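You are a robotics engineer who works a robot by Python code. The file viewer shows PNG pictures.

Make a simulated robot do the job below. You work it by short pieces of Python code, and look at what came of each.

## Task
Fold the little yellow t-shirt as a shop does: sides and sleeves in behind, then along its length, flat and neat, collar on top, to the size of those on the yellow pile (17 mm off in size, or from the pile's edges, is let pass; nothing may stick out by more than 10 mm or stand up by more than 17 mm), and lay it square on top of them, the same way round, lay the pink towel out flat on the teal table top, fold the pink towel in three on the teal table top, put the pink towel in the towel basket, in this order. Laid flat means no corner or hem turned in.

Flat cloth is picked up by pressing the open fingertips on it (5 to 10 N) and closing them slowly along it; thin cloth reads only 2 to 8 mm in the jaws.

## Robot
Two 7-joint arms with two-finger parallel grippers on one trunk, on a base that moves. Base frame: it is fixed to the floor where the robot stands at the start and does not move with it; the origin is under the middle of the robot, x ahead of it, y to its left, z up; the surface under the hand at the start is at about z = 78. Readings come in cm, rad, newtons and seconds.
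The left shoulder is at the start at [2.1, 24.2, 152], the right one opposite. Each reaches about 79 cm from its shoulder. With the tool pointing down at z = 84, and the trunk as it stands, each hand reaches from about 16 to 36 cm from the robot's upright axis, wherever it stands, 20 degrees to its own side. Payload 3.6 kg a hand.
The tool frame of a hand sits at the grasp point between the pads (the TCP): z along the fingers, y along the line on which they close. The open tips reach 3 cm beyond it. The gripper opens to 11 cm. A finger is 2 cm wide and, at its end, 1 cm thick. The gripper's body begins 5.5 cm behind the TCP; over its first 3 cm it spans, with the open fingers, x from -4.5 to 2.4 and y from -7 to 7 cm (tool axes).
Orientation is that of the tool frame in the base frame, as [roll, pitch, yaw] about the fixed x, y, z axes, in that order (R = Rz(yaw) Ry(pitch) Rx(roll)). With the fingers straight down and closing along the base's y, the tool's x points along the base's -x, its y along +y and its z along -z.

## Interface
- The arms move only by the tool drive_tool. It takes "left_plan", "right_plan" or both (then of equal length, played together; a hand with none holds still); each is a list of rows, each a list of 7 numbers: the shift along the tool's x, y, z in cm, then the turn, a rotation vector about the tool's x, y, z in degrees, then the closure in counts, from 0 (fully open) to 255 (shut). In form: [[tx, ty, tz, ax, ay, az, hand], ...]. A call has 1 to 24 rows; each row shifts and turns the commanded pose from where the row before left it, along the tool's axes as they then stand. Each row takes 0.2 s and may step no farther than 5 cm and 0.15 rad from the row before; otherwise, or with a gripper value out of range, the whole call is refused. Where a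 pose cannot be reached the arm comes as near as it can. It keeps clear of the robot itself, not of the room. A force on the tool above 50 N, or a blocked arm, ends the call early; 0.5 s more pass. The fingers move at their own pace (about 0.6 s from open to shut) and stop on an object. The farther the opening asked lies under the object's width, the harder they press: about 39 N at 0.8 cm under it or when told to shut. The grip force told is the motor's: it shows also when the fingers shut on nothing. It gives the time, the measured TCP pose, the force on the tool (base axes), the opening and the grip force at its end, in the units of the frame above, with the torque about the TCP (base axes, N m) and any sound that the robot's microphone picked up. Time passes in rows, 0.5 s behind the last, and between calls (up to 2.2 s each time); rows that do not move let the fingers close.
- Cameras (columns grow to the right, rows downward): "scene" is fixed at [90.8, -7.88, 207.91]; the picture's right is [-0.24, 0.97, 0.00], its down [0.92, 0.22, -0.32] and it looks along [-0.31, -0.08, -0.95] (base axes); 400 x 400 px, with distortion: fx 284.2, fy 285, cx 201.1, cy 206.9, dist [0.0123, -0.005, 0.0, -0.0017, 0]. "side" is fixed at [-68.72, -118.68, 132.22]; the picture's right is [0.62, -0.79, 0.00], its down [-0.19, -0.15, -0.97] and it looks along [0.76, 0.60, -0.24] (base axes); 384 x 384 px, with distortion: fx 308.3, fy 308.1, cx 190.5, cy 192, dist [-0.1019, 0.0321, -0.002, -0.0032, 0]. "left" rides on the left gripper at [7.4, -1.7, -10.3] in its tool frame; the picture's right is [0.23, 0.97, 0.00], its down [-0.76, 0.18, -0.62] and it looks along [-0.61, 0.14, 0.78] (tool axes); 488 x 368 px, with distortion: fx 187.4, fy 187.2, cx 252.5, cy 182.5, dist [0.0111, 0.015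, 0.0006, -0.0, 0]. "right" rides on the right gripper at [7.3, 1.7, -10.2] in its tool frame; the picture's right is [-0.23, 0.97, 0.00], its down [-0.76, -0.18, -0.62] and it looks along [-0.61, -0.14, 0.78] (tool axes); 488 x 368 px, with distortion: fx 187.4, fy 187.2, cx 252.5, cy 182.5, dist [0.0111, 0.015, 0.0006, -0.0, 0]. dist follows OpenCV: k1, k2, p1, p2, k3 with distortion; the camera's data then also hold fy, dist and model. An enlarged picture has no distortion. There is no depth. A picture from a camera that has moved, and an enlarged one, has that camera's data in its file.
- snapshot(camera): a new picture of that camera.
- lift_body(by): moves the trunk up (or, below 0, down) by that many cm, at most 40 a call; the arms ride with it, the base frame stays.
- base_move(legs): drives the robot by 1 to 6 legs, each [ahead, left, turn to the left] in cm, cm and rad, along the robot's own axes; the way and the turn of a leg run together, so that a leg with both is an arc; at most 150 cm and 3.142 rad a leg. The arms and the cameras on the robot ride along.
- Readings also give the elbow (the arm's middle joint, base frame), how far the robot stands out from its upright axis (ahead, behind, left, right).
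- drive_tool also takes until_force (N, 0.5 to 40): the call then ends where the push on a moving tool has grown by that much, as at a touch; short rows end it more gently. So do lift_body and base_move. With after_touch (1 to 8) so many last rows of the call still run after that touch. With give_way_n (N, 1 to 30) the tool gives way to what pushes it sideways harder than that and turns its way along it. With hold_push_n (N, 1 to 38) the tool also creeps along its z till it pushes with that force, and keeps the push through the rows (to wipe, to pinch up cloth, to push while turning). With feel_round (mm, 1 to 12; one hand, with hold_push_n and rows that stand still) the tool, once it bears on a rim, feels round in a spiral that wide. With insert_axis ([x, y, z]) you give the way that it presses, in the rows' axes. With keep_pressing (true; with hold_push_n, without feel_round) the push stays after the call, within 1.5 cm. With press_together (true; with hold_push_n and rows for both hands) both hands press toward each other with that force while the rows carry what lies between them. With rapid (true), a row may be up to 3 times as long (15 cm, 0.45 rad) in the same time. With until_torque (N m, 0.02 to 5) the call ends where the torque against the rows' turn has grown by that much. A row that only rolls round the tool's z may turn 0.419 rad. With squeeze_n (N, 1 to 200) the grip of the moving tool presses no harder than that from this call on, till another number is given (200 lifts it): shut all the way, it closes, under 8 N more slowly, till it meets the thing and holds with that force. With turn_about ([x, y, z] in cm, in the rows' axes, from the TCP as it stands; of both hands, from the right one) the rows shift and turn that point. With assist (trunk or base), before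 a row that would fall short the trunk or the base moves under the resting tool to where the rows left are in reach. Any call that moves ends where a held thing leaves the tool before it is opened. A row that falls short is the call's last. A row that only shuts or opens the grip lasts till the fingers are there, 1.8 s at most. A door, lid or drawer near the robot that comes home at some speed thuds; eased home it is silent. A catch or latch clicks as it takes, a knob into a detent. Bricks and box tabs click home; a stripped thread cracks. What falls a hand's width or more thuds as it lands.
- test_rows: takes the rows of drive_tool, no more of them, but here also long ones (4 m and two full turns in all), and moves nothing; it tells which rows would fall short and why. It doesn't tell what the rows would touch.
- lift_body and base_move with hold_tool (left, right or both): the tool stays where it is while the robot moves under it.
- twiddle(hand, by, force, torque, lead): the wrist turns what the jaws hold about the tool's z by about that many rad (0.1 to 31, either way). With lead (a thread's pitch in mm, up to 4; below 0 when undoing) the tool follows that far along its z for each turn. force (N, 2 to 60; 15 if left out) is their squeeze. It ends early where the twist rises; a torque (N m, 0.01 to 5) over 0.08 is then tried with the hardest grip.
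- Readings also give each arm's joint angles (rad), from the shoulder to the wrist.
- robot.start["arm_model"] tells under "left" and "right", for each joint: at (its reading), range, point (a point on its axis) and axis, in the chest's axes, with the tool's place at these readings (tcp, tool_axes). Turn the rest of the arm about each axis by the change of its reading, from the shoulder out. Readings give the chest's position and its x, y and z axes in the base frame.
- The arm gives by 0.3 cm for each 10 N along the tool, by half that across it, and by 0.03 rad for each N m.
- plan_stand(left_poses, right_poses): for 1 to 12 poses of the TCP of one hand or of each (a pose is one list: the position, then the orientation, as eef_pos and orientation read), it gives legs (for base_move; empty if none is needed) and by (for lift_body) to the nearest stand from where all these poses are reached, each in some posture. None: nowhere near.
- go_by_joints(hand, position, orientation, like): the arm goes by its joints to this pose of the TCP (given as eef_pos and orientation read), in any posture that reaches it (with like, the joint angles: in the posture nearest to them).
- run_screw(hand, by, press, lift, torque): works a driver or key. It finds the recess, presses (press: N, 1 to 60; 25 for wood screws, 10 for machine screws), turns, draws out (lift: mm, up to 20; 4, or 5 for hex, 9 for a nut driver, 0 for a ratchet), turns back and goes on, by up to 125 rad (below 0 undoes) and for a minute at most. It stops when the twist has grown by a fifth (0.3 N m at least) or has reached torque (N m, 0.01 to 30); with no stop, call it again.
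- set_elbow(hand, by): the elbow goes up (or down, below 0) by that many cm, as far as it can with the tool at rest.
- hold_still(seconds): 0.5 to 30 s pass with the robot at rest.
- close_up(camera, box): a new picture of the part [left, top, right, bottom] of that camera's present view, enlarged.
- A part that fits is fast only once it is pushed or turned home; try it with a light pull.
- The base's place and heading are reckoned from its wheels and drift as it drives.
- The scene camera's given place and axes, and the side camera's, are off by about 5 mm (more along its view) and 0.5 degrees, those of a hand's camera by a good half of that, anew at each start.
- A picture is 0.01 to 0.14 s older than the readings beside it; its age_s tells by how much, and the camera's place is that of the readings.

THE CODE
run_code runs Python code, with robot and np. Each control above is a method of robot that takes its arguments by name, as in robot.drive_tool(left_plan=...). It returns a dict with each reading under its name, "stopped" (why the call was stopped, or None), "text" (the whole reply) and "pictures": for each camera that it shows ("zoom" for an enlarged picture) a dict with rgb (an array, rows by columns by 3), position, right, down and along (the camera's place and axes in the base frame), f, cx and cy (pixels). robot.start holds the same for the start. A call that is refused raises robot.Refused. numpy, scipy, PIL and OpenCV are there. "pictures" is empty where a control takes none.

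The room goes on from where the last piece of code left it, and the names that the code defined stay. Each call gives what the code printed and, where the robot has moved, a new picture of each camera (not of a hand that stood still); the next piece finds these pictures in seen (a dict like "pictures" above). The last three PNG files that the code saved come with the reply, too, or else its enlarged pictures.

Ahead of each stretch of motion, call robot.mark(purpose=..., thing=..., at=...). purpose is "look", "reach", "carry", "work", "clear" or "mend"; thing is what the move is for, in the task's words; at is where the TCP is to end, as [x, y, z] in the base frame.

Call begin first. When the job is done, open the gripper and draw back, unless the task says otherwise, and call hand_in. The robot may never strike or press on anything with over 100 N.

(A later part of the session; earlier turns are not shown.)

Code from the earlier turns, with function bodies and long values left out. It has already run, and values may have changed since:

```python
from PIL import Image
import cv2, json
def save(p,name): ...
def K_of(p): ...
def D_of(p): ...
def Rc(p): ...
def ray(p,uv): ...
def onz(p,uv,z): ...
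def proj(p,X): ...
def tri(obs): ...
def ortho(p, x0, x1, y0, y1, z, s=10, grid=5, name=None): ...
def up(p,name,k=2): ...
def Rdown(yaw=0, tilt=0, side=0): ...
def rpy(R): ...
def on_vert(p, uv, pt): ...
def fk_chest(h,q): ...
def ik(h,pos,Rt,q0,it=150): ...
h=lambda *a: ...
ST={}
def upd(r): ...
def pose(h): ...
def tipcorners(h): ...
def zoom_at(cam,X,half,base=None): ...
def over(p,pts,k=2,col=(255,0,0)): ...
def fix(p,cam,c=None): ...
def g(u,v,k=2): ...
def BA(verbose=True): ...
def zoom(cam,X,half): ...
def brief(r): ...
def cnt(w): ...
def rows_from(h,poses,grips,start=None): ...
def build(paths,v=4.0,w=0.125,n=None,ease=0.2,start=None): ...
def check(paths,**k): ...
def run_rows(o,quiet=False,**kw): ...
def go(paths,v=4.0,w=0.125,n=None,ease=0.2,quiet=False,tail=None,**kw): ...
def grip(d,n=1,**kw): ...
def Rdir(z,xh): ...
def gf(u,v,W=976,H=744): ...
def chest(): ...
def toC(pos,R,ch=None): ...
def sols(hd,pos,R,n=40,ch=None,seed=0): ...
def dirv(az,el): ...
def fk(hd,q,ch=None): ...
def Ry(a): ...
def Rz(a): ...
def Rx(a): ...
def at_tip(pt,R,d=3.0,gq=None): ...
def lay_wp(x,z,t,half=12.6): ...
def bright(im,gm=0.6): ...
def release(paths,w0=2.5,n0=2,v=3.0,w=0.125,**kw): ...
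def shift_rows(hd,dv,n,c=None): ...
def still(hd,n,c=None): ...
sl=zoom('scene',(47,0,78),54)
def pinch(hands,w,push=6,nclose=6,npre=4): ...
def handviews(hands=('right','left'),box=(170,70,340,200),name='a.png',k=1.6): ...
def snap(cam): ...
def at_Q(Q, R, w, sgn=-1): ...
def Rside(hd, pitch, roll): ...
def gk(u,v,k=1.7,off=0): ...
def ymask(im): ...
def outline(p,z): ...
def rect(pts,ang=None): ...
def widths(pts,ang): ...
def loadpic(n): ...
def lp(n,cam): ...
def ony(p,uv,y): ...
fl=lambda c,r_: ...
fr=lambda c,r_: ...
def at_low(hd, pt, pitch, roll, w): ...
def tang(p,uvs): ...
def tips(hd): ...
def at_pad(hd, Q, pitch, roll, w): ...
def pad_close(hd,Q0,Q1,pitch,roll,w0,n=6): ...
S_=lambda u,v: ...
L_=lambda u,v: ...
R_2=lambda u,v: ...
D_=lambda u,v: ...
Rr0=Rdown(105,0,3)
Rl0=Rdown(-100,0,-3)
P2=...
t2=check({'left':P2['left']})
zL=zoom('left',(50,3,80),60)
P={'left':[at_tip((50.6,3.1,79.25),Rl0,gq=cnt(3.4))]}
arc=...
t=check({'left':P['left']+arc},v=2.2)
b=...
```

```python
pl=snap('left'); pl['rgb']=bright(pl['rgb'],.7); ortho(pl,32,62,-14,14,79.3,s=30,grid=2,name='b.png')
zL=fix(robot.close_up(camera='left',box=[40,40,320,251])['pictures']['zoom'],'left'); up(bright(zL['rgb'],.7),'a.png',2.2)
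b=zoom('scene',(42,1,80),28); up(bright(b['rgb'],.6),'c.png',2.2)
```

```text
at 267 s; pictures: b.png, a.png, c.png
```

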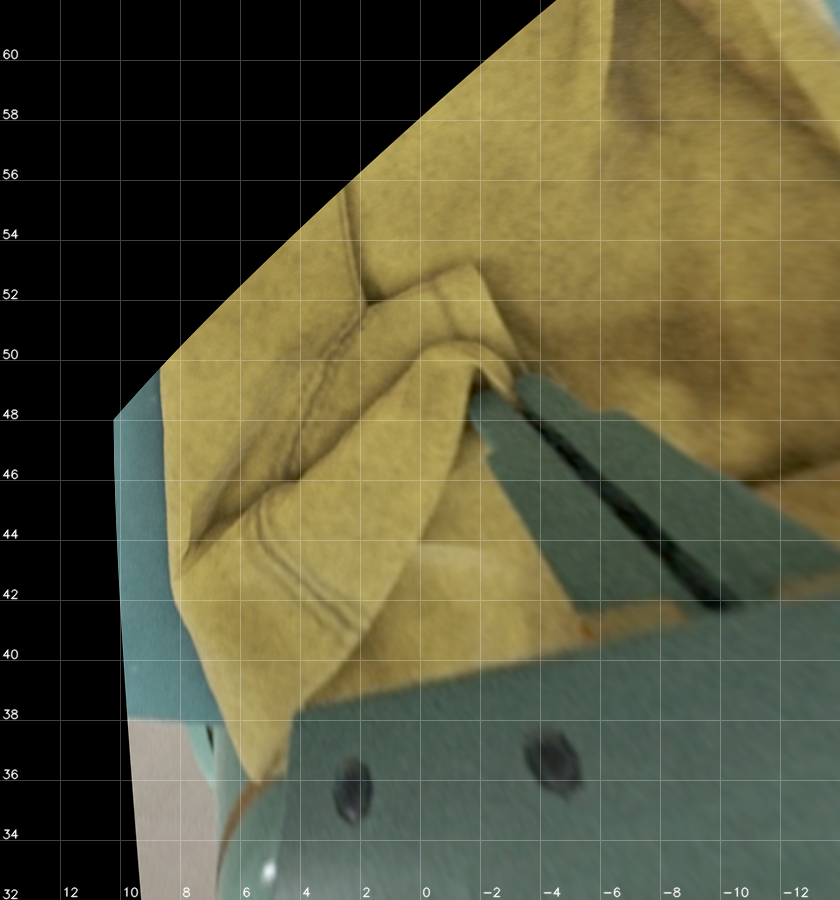

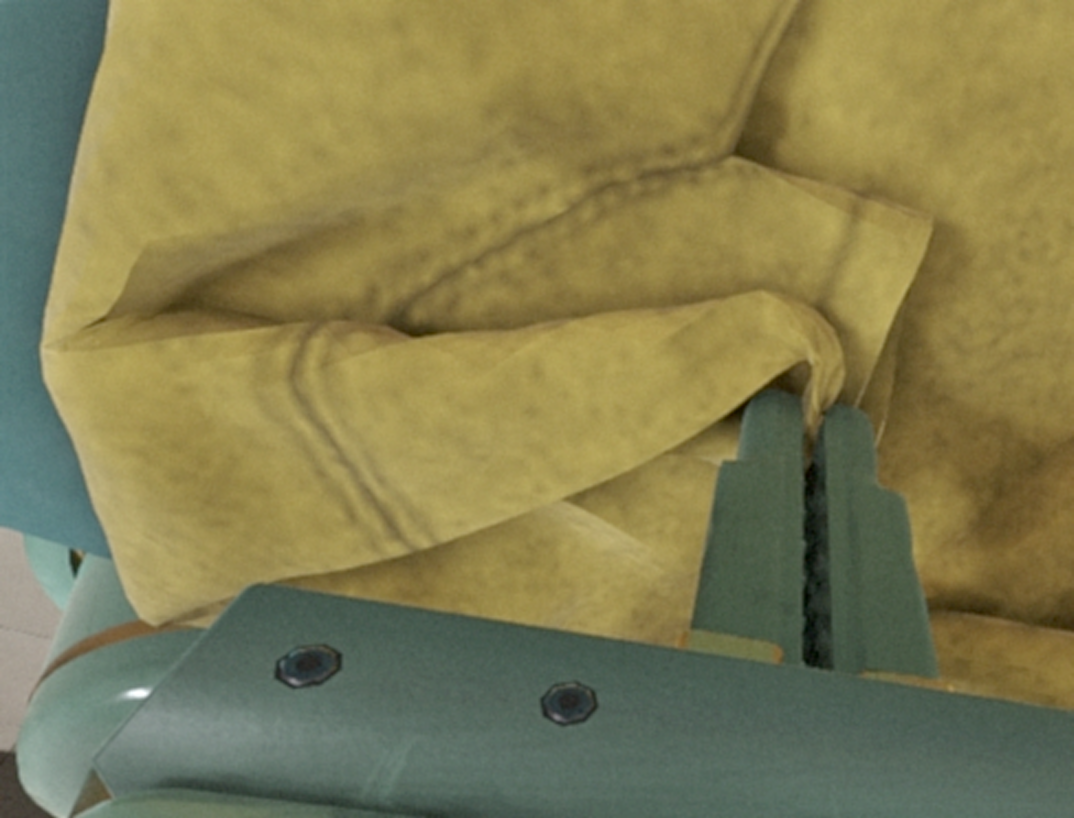

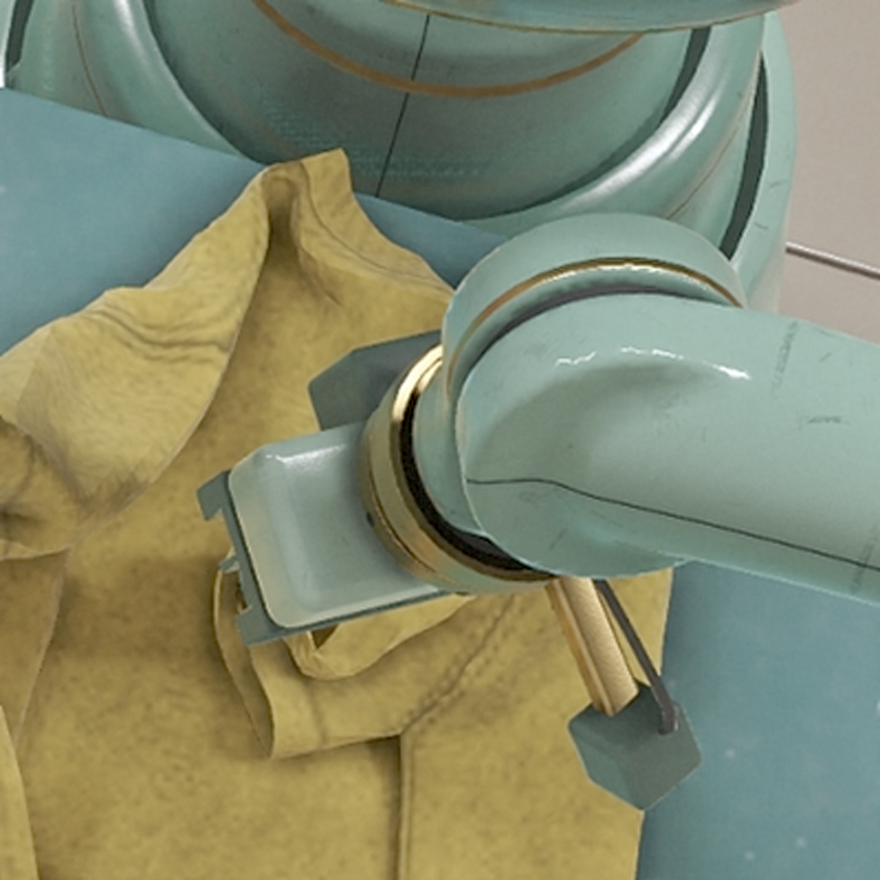

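```python
P={'left':[at_tip((46.8,-3.8,80.7),Rdown(-150,0,-18)),at_tip((45.2,-4.7,80.2),Rdown(-150,0,-20))]}
if 'short' not in check(P,v=1):
    r=go(P,v=1.0)
    pl=snap('left'); pl['rgb']=bright(pl['rgb'],.7); ortho(pl,32,62,-14,14,79.3,s=30,grid=2,name='b.png')
    a=zoom('side',(46,0,81),22); up(bright(a['rgb'],.8),'c.png',2.2)
    b=zoom('scene',(56,0,79),58); ortho(b,30,82,-16,16,78.8,s=21,grid=2,name='a.png')
```

```text
5 rows: every row is in reach
  > left joints allow a turn about the tool's z of: [6.109, -1.222]
stopped=None t=268.8
 left [45.18, -3.56, 82.98] rpy [162.0, 10.0, 28.0] F [0.4, 0.2, 0.2] w 0.26 gf 39.1
 right [48.13, -14.89, 91.2] rpy [-174.0, 27.0, -78.0] F [-0.5, 0.2, -0.1] w 0.19 gf 39.2
at 269 s; pictures: scene, left, side, b.png, c.png, a.png
```

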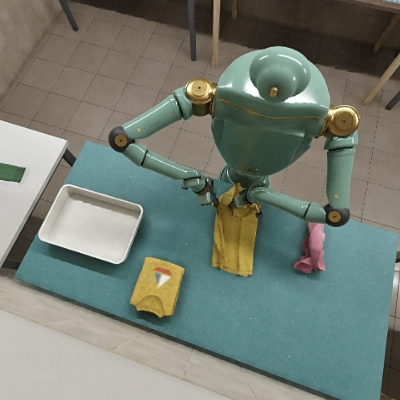

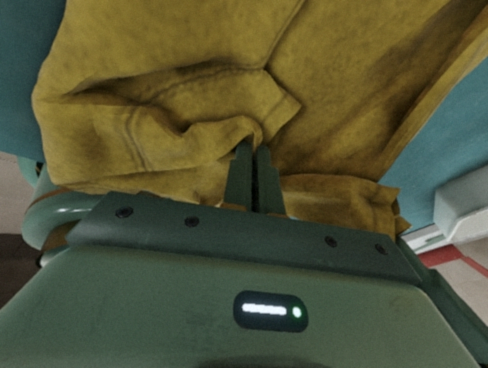

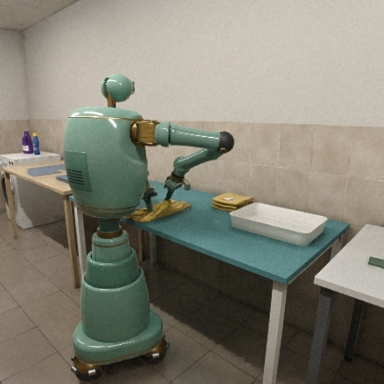

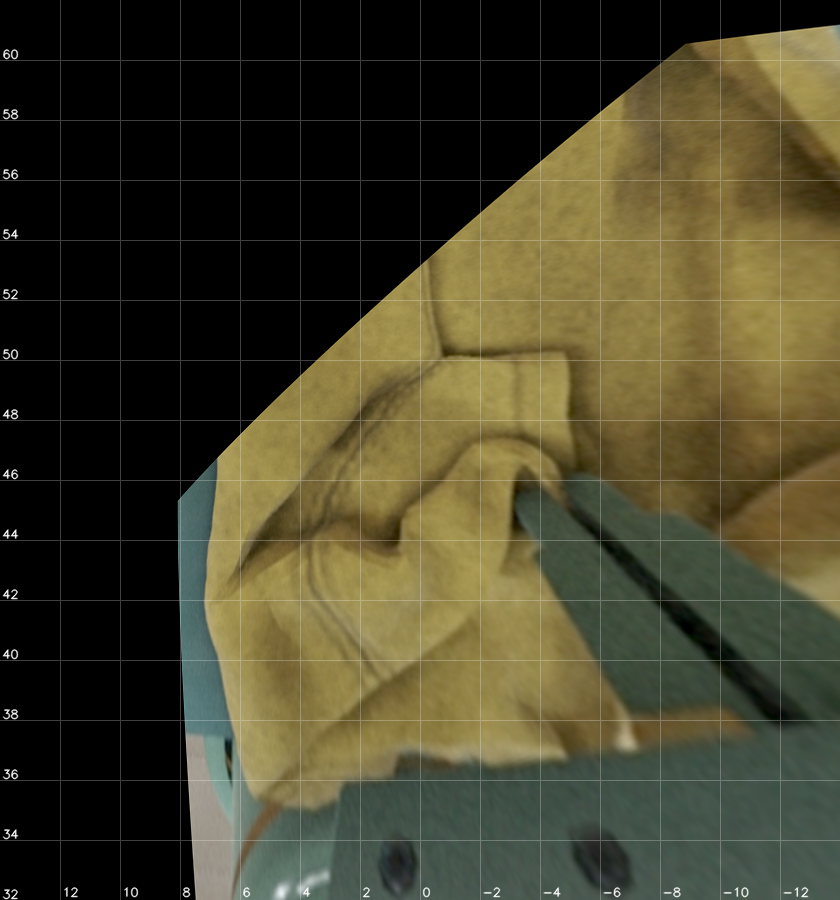

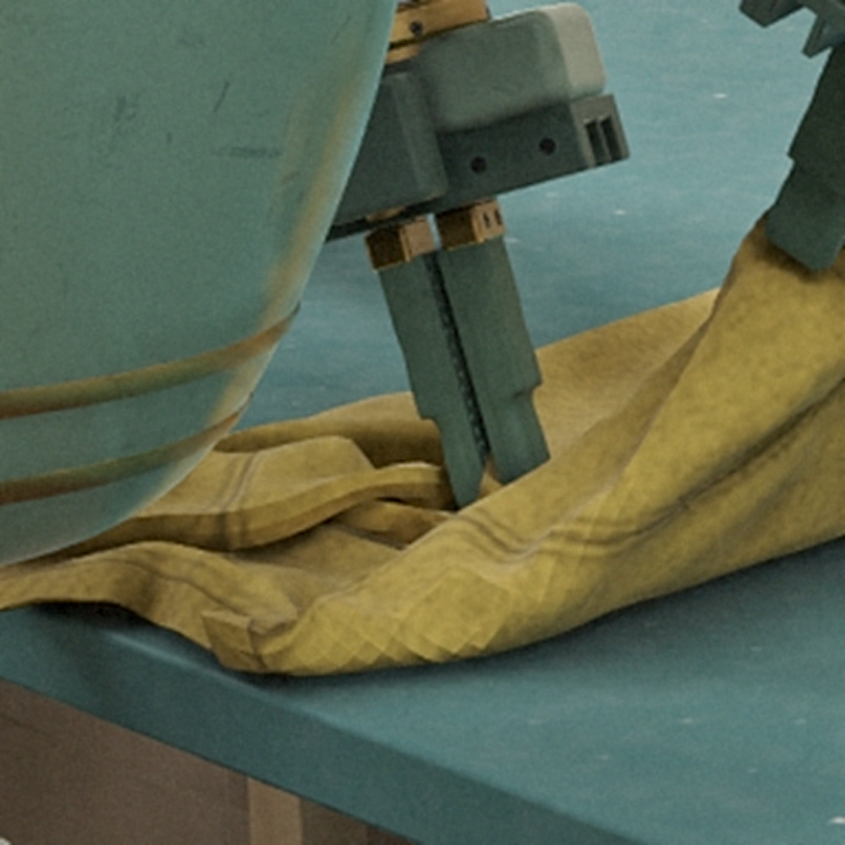

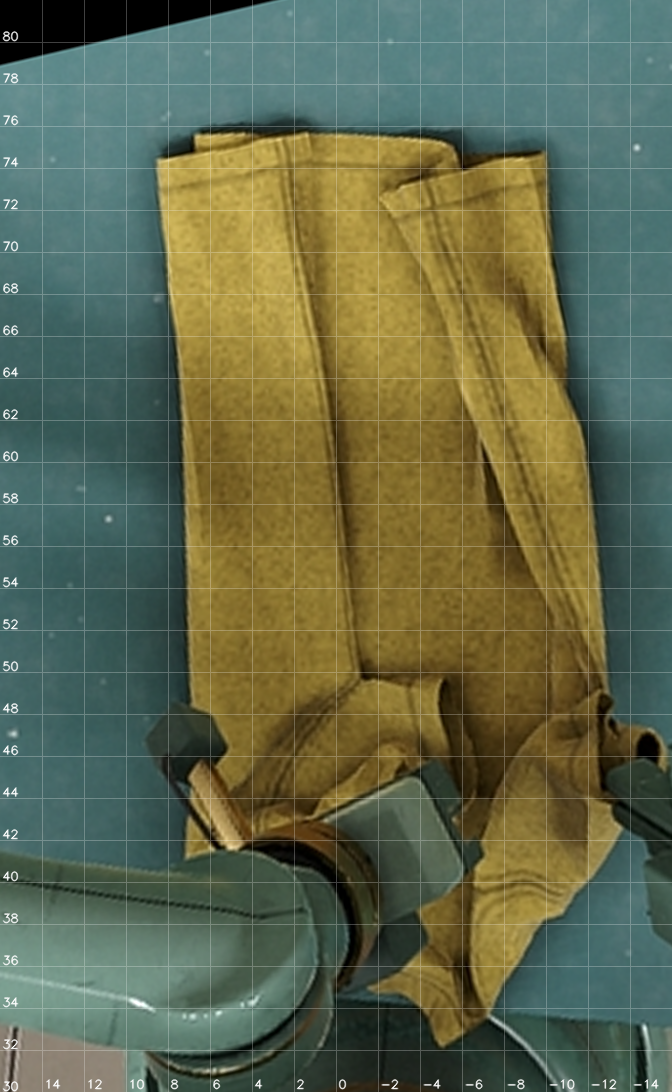

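```python
Rq=Rdown(-150,0,-14)
w1=at_tip((47.2,-3.8,79.9),Rq)
o=build({'left':[w1]},v=1.0,w=0.09)
o['left']+=rows_from('left',[w1[:2]]*2,[cnt(1.0),cnt(2.0)],start=w1[:2])
o2=build({'left':[at_tip((47.4,-4.8,80.8),Rq),at_tip((47.5,-4.6,84),Rq),at_tip((48,4,88),Rdown(-135,0,-18)),at_tip((48,12,88),Rdown(-115,0,-22))]},start={'left':w1[:2]},v=2.6)
for row in o2['left']: row[6]=cnt(2.0)
o['left']+=o2['left']
t=robot.test_rows(left_plan=o['left'])['text']; print(len(o['left']),t)
if 'short' not in t:
    robot.mark(purpose='clear',thing='yellow t-shirt left sleeve',at=[48,13,91])
    r=run_rows(o)
    a=zoom('side',(46,0,81),22); up(bright(a['rgb'],.8),'c.png',2.2)
    b=zoom('scene',(44,-1,80),30); up(bright(b['rgb'],.6),'b.png',2.4)
    zL=zoom('left',(44,0,80),70); up(bright(zL['rgb'],.7),'a.png',2.2)
```

```text
16 every row is in reach
  > left joints allow a turn about the tool's z of: [5.76, -1.571]
stopped=None t=272.5
 left [48.02, 13.1, 90.81] rpy [170.0, 20.0, 63.0] F [-0.1, -0.2, 0.3] w 1.95 gf 0.1
 right [48.13, -14.88, 91.19] rpy [-174.0, 27.0, -78.0] F [-0.5, 0.2, -0.2] w 0.19 gf 38.8
at 272 s; pictures: scene, left, side, c.png, b.png, a.png
```

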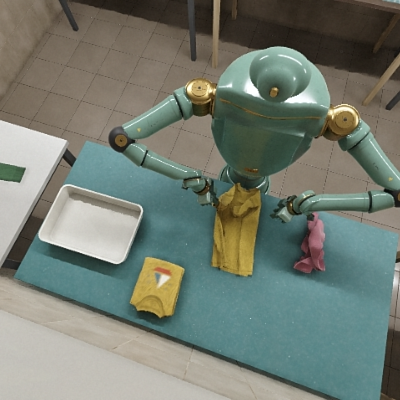

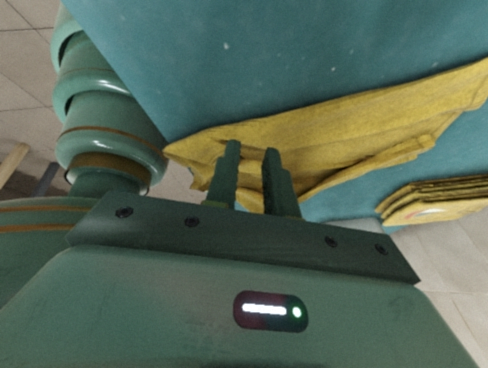

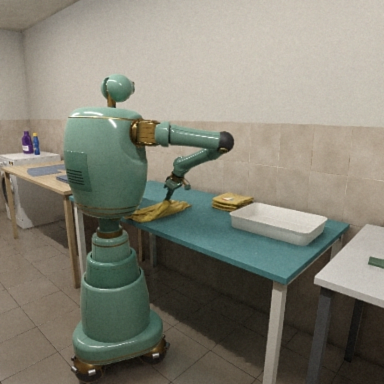

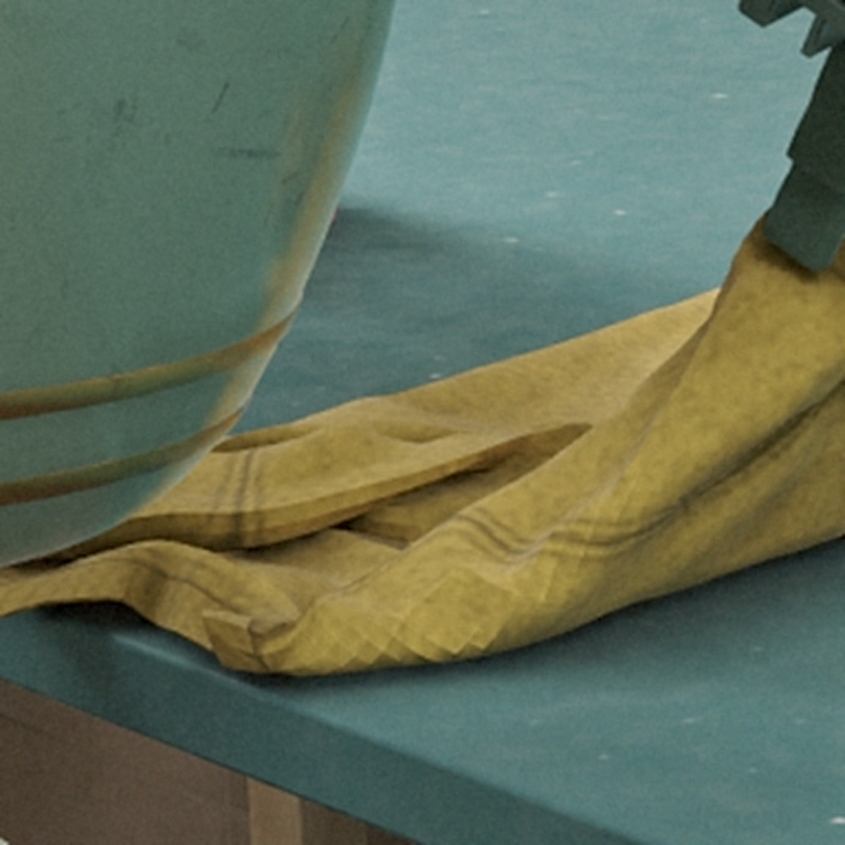

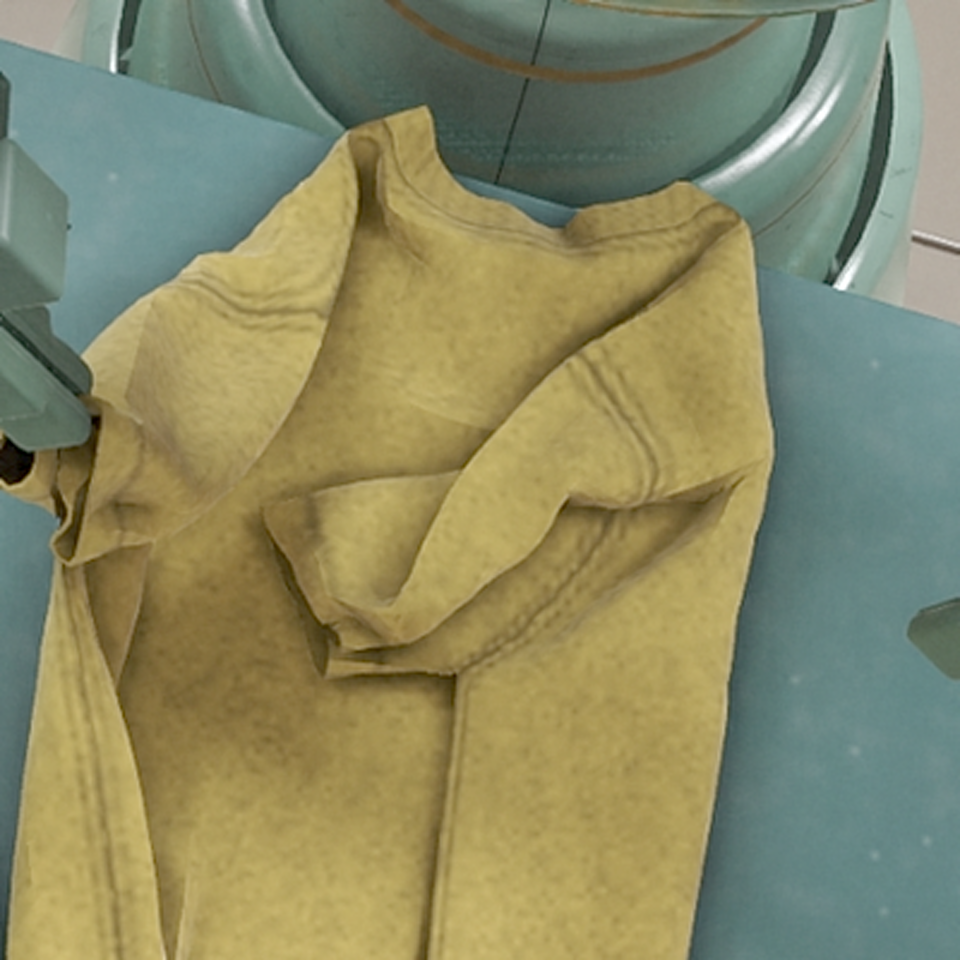

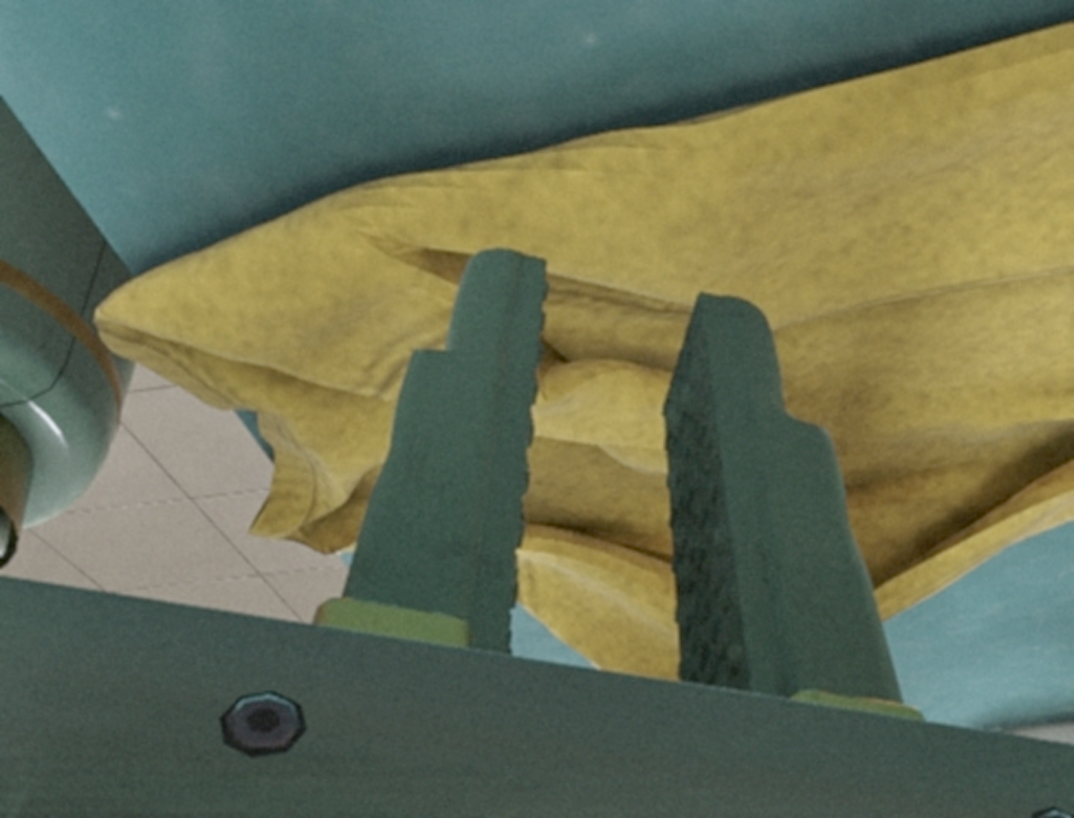

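```python
arc=[at_tip((47.9,-9.3,89.6),Rdown(112,0,18)),at_tip((47.5,-4,88.0),Rdown(128,0,14)),at_tip((47.2,-0.2,84.2),Rdown(142,0,15)),at_tip((47.0,1.2,81.2),Rdown(150,0,18))]
if 'short' not in check({'right':arc},v=2.2):
    robot.mark(purpose='mend',thing='yellow t-shirt right sleeve',at=[47,0.3,84])
    r=go({'right':arc},v=2.2)
    pr=snap('right'); pr['rgb']=bright(pr['rgb'],.7); ortho(pr,32,62,-14,14,79.5,s=30,grid=2,name='b.png')
    a=zoom('side',(46,0,81),22); up(bright(a['rgb'],.8),'c.png',2.2)
    b=zoom('scene',(56,0,79),58); ortho(b,30,82,-16,16,78.8,s=21,grid=2,name='a.png')
```

```text
11 rows: every row is in reach
  > right joints allow a turn about the tool's z of: [4.014, -3.142]
stopped=None t=275.1
 left [48.02, 13.09, 90.81] rpy [170.0, 20.0, 63.0] F [0.0, 0.0, 0.3] w 1.95 gf 0.1
 right [47.01, 0.34, 84.1] rpy [-164.0, 9.0, -29.0] F [-0.5, -0.1, 0.6] w 0.19 gf 39.2
at 275 s; pictures: scene, right, side, b.png, c.png, a.png
```

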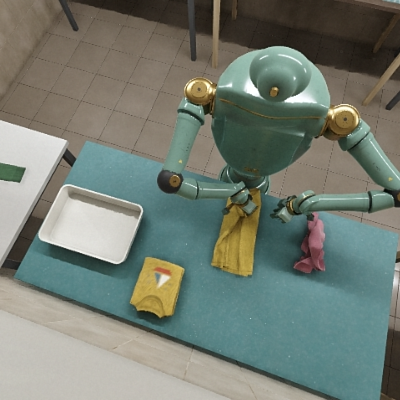

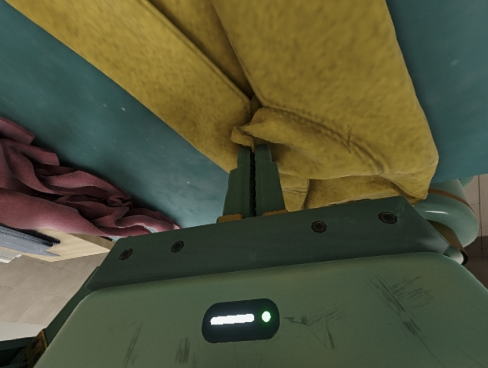

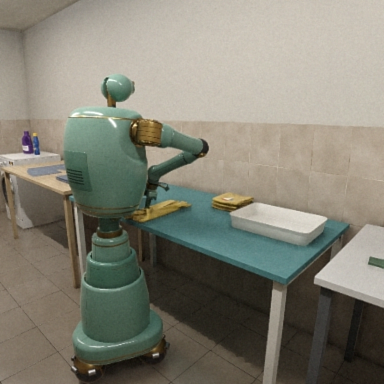

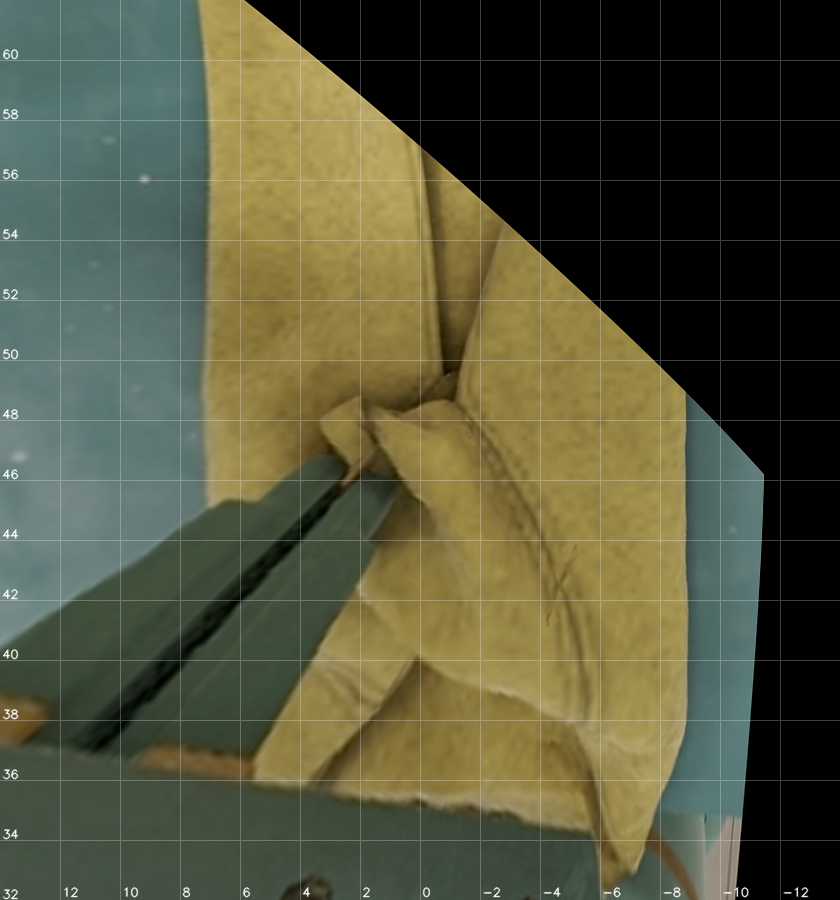

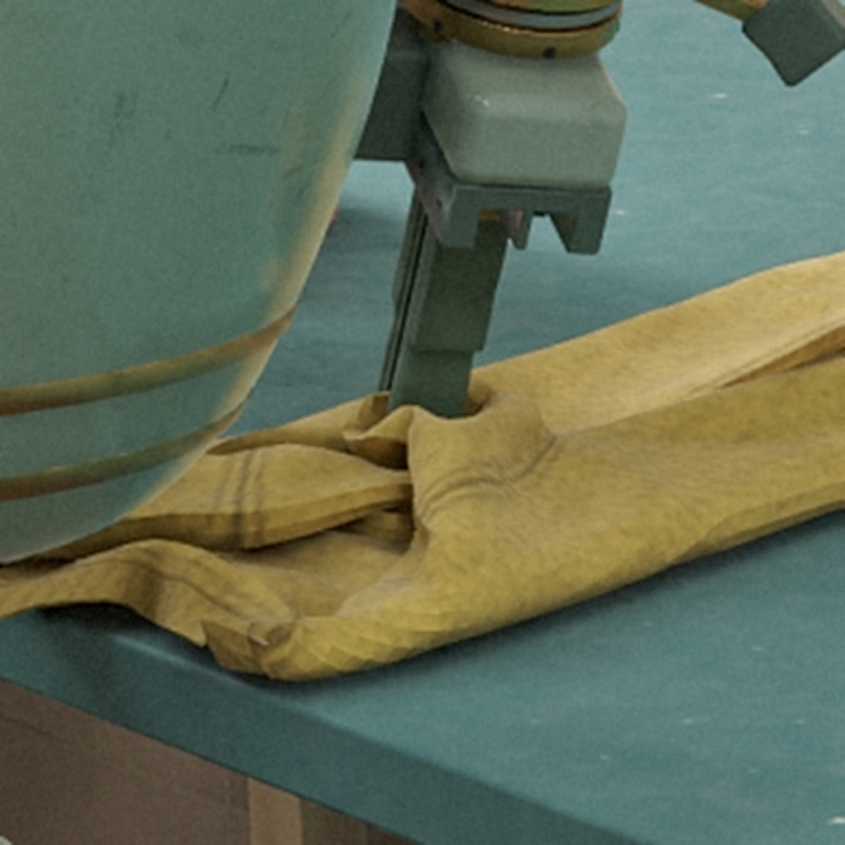

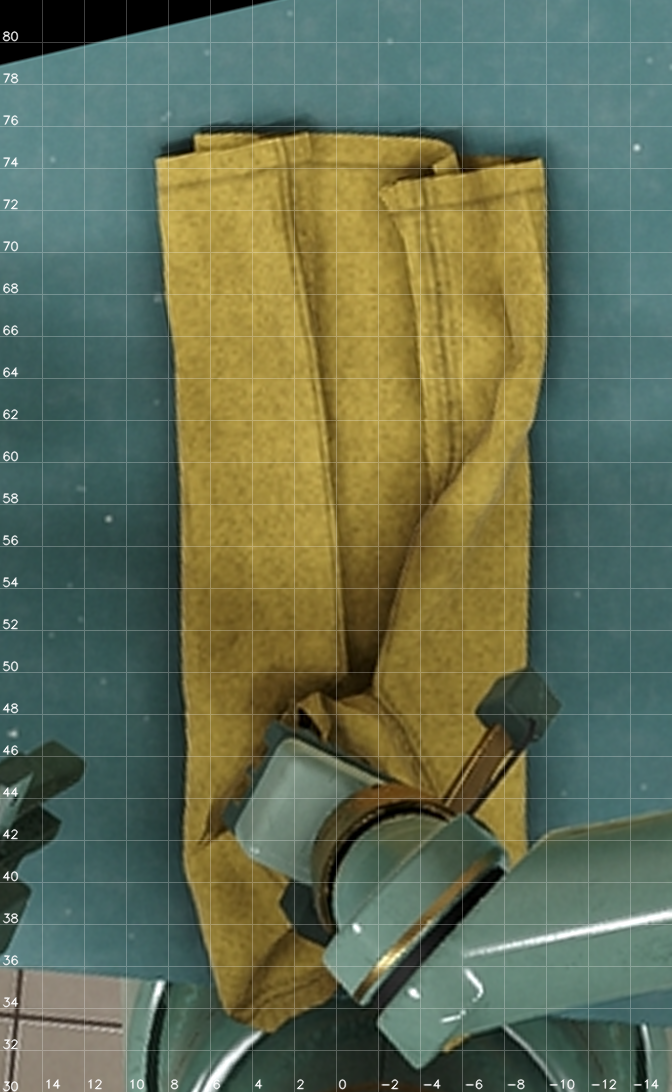

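```python
Rq=Rdown(150,0,14)
w1=at_tip((48.6,1.5,80.5),Rq)
o=build({'right':[w1]},v=0.9,w=0.09)
o['right']+=rows_from('right',[w1[:2]]*2,[cnt(1.0),cnt(2.0)],start=w1[:2])
o2=build({'right':[at_tip((48.9,2.6,81.2),Rq),at_tip((50,2.4,84.5),Rq),at_tip((58,-5,87),Rdown(125,4,14)),at_tip((66,-11,87),Rdown(95,8,14))]},start={'right':w1[:2]},v=2.8)
for row in o2['right']: row[6]=cnt(2.0)
o['right']+=o2['right']
t=robot.test_rows(right_plan=o['right'])['text']; print(len(o['right']),t)
if 'short' not in t:
    robot.mark(purpose='clear',thing='yellow t-shirt right sleeve',at=[65.6,-11.7,90])
    r=run_rows(o)
    a=zoom('side',(52,0,80),30); up(bright(a['rgb'],.8),'c.png',2.4)
    b=zoom('scene',(56,0,79),58); ortho(b,30,82,-16,16,78.8,s=21,grid=2,name='b.png')
    zR=fix(robot.close_up(camera='right',box=[70,0,450,286])['pictures']['zoom'],'right'); up(bright(zR['rgb'],.8),'a.png',2.4)
```

```text
18 every row is in reach
  > right joints allow a turn about the tool's z of: [3.142, -2.793]
stopped=None t=279.4
 left [48.02, 13.08, 90.81] rpy [170.0, 20.0, 63.0] F [0.2, 0.1, 0.3] w 1.95 gf 0.1
 right [65.55, -11.82, 89.81] rpy [-171.0, 13.0, -85.0] F [-0.8, 0.6, 0.3] w 2.0 gf 0.1
at 279 s; pictures: scene, right, side, c.png, b.png, a.png
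```

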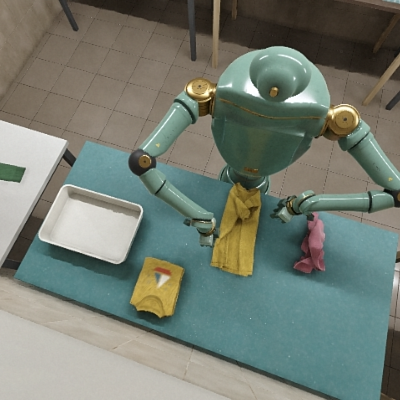

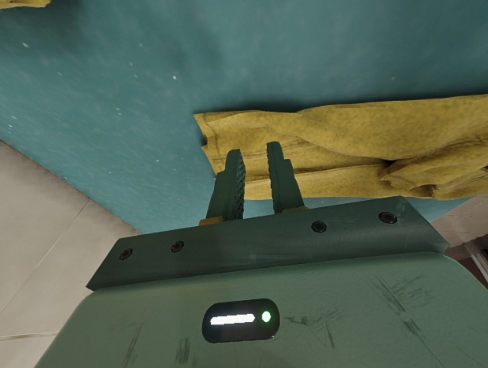

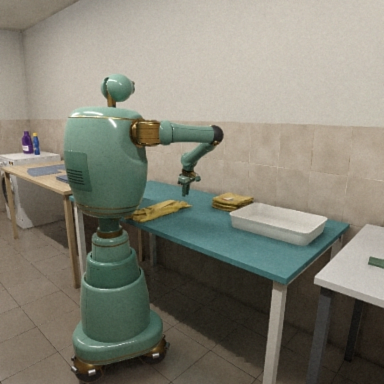

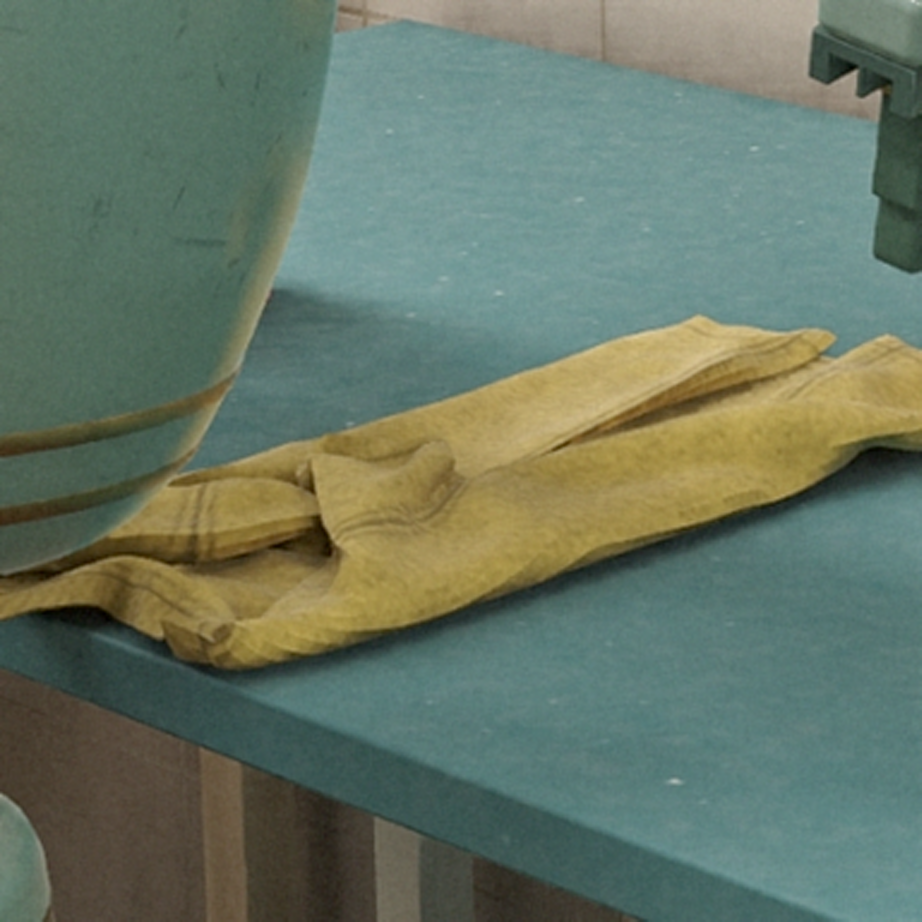

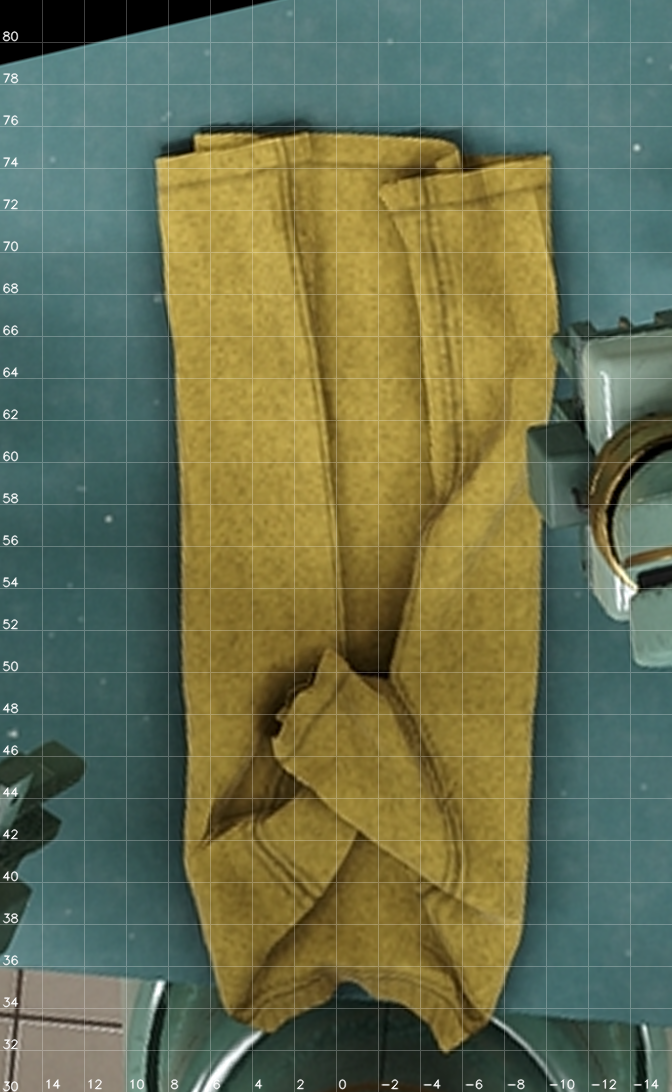

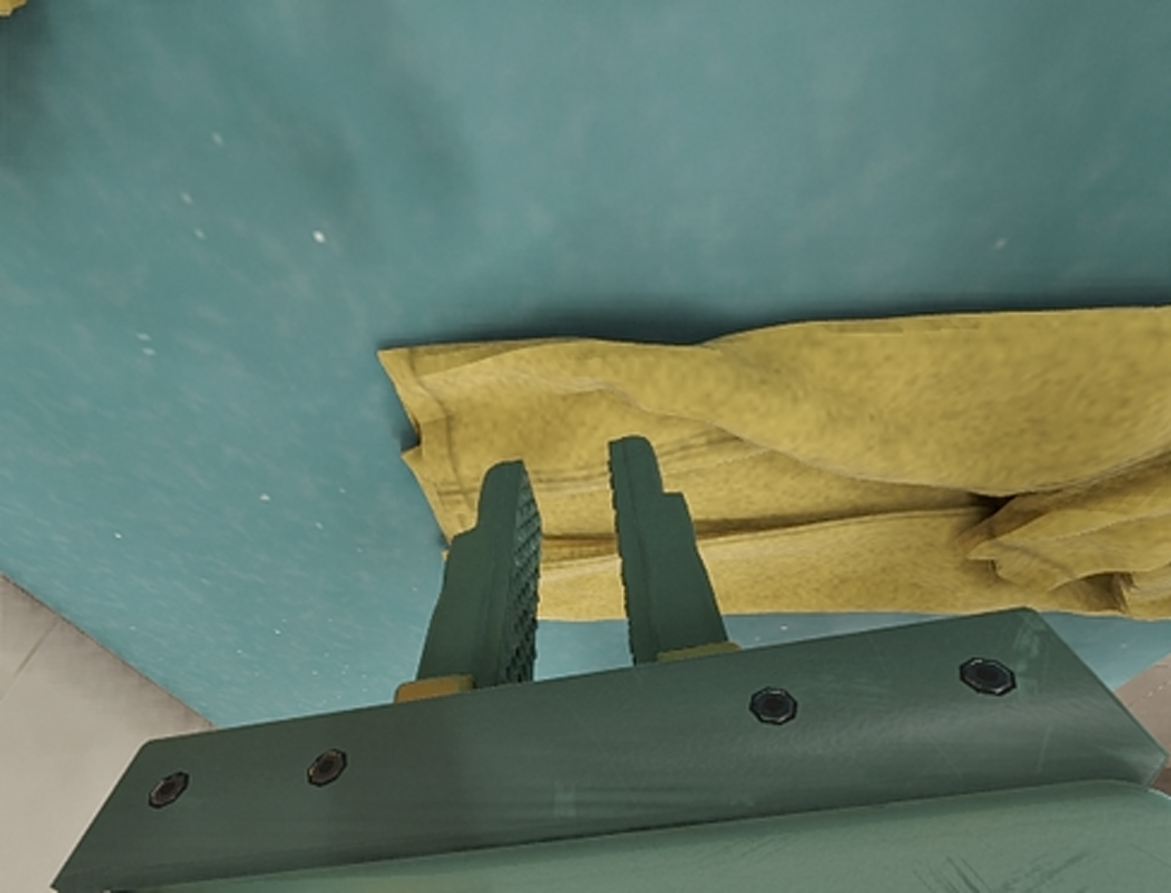

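```python
a1=zoom('side',(70,-4,79),16); b1=zoom('scene',(72,-4,79),15)
up(np.hstack([bright(a1['rgb'],.8),cv2.resize(bright(b1['rgb'],.8),(384,384))]),'a.png',2)
a2=zoom('side',(42,0,80),16); b2=zoom('scene',(42,-0.5,80),26)
up(np.hstack([bright(a2['rgb'],.7),cv2.resize(bright(b2['rgb'],.6),(384,384))]),'b.png',2.2)
def col(p,x,y,zs=np.arange(78,84.1,1)):
    return [tuple(np.round(proj(p,(x,y,z_)),1)) for z_ in zs]
def marks(p,xy,k=2,gm=.75,zs=np.arange(78,83.1,1)):
    im=cv2.resize(bright(p['rgb'],gm),None,fx=k,fy=k,interpolation=cv2.INTER_CUBIC)
    for x,y,z0 in xy:
        # points on the scene camera's ray through (x,y,z0)
        C=np.array([90.8,-7.88,207.91])
        for z_ in zs:
            X=C+(np.array([x,y,z0])-C)*(z_-C[2])/(z0-C[2]); u,v=np.ravel(proj(p,X))
            cv2.circle(im,(int((u+.5)*k),int((v+.5)*k)),2,(255,0,0) if int(z_)%2==0 else (0,0,255),-1)
    return im
Image.fromarray(np.hstack([marks(a1,[(73.2,-2.05,78.8),(75.6,1.3,78.8),(66,-10.4,78.8)]),marks(a2,[(51,0.4,78.8),(45.9,2.9,78.8),(35.3,-0.5,78.8)])])).save('c.png')
```

```text
at 279 s; pictures: a.png, b.png, c.png
```

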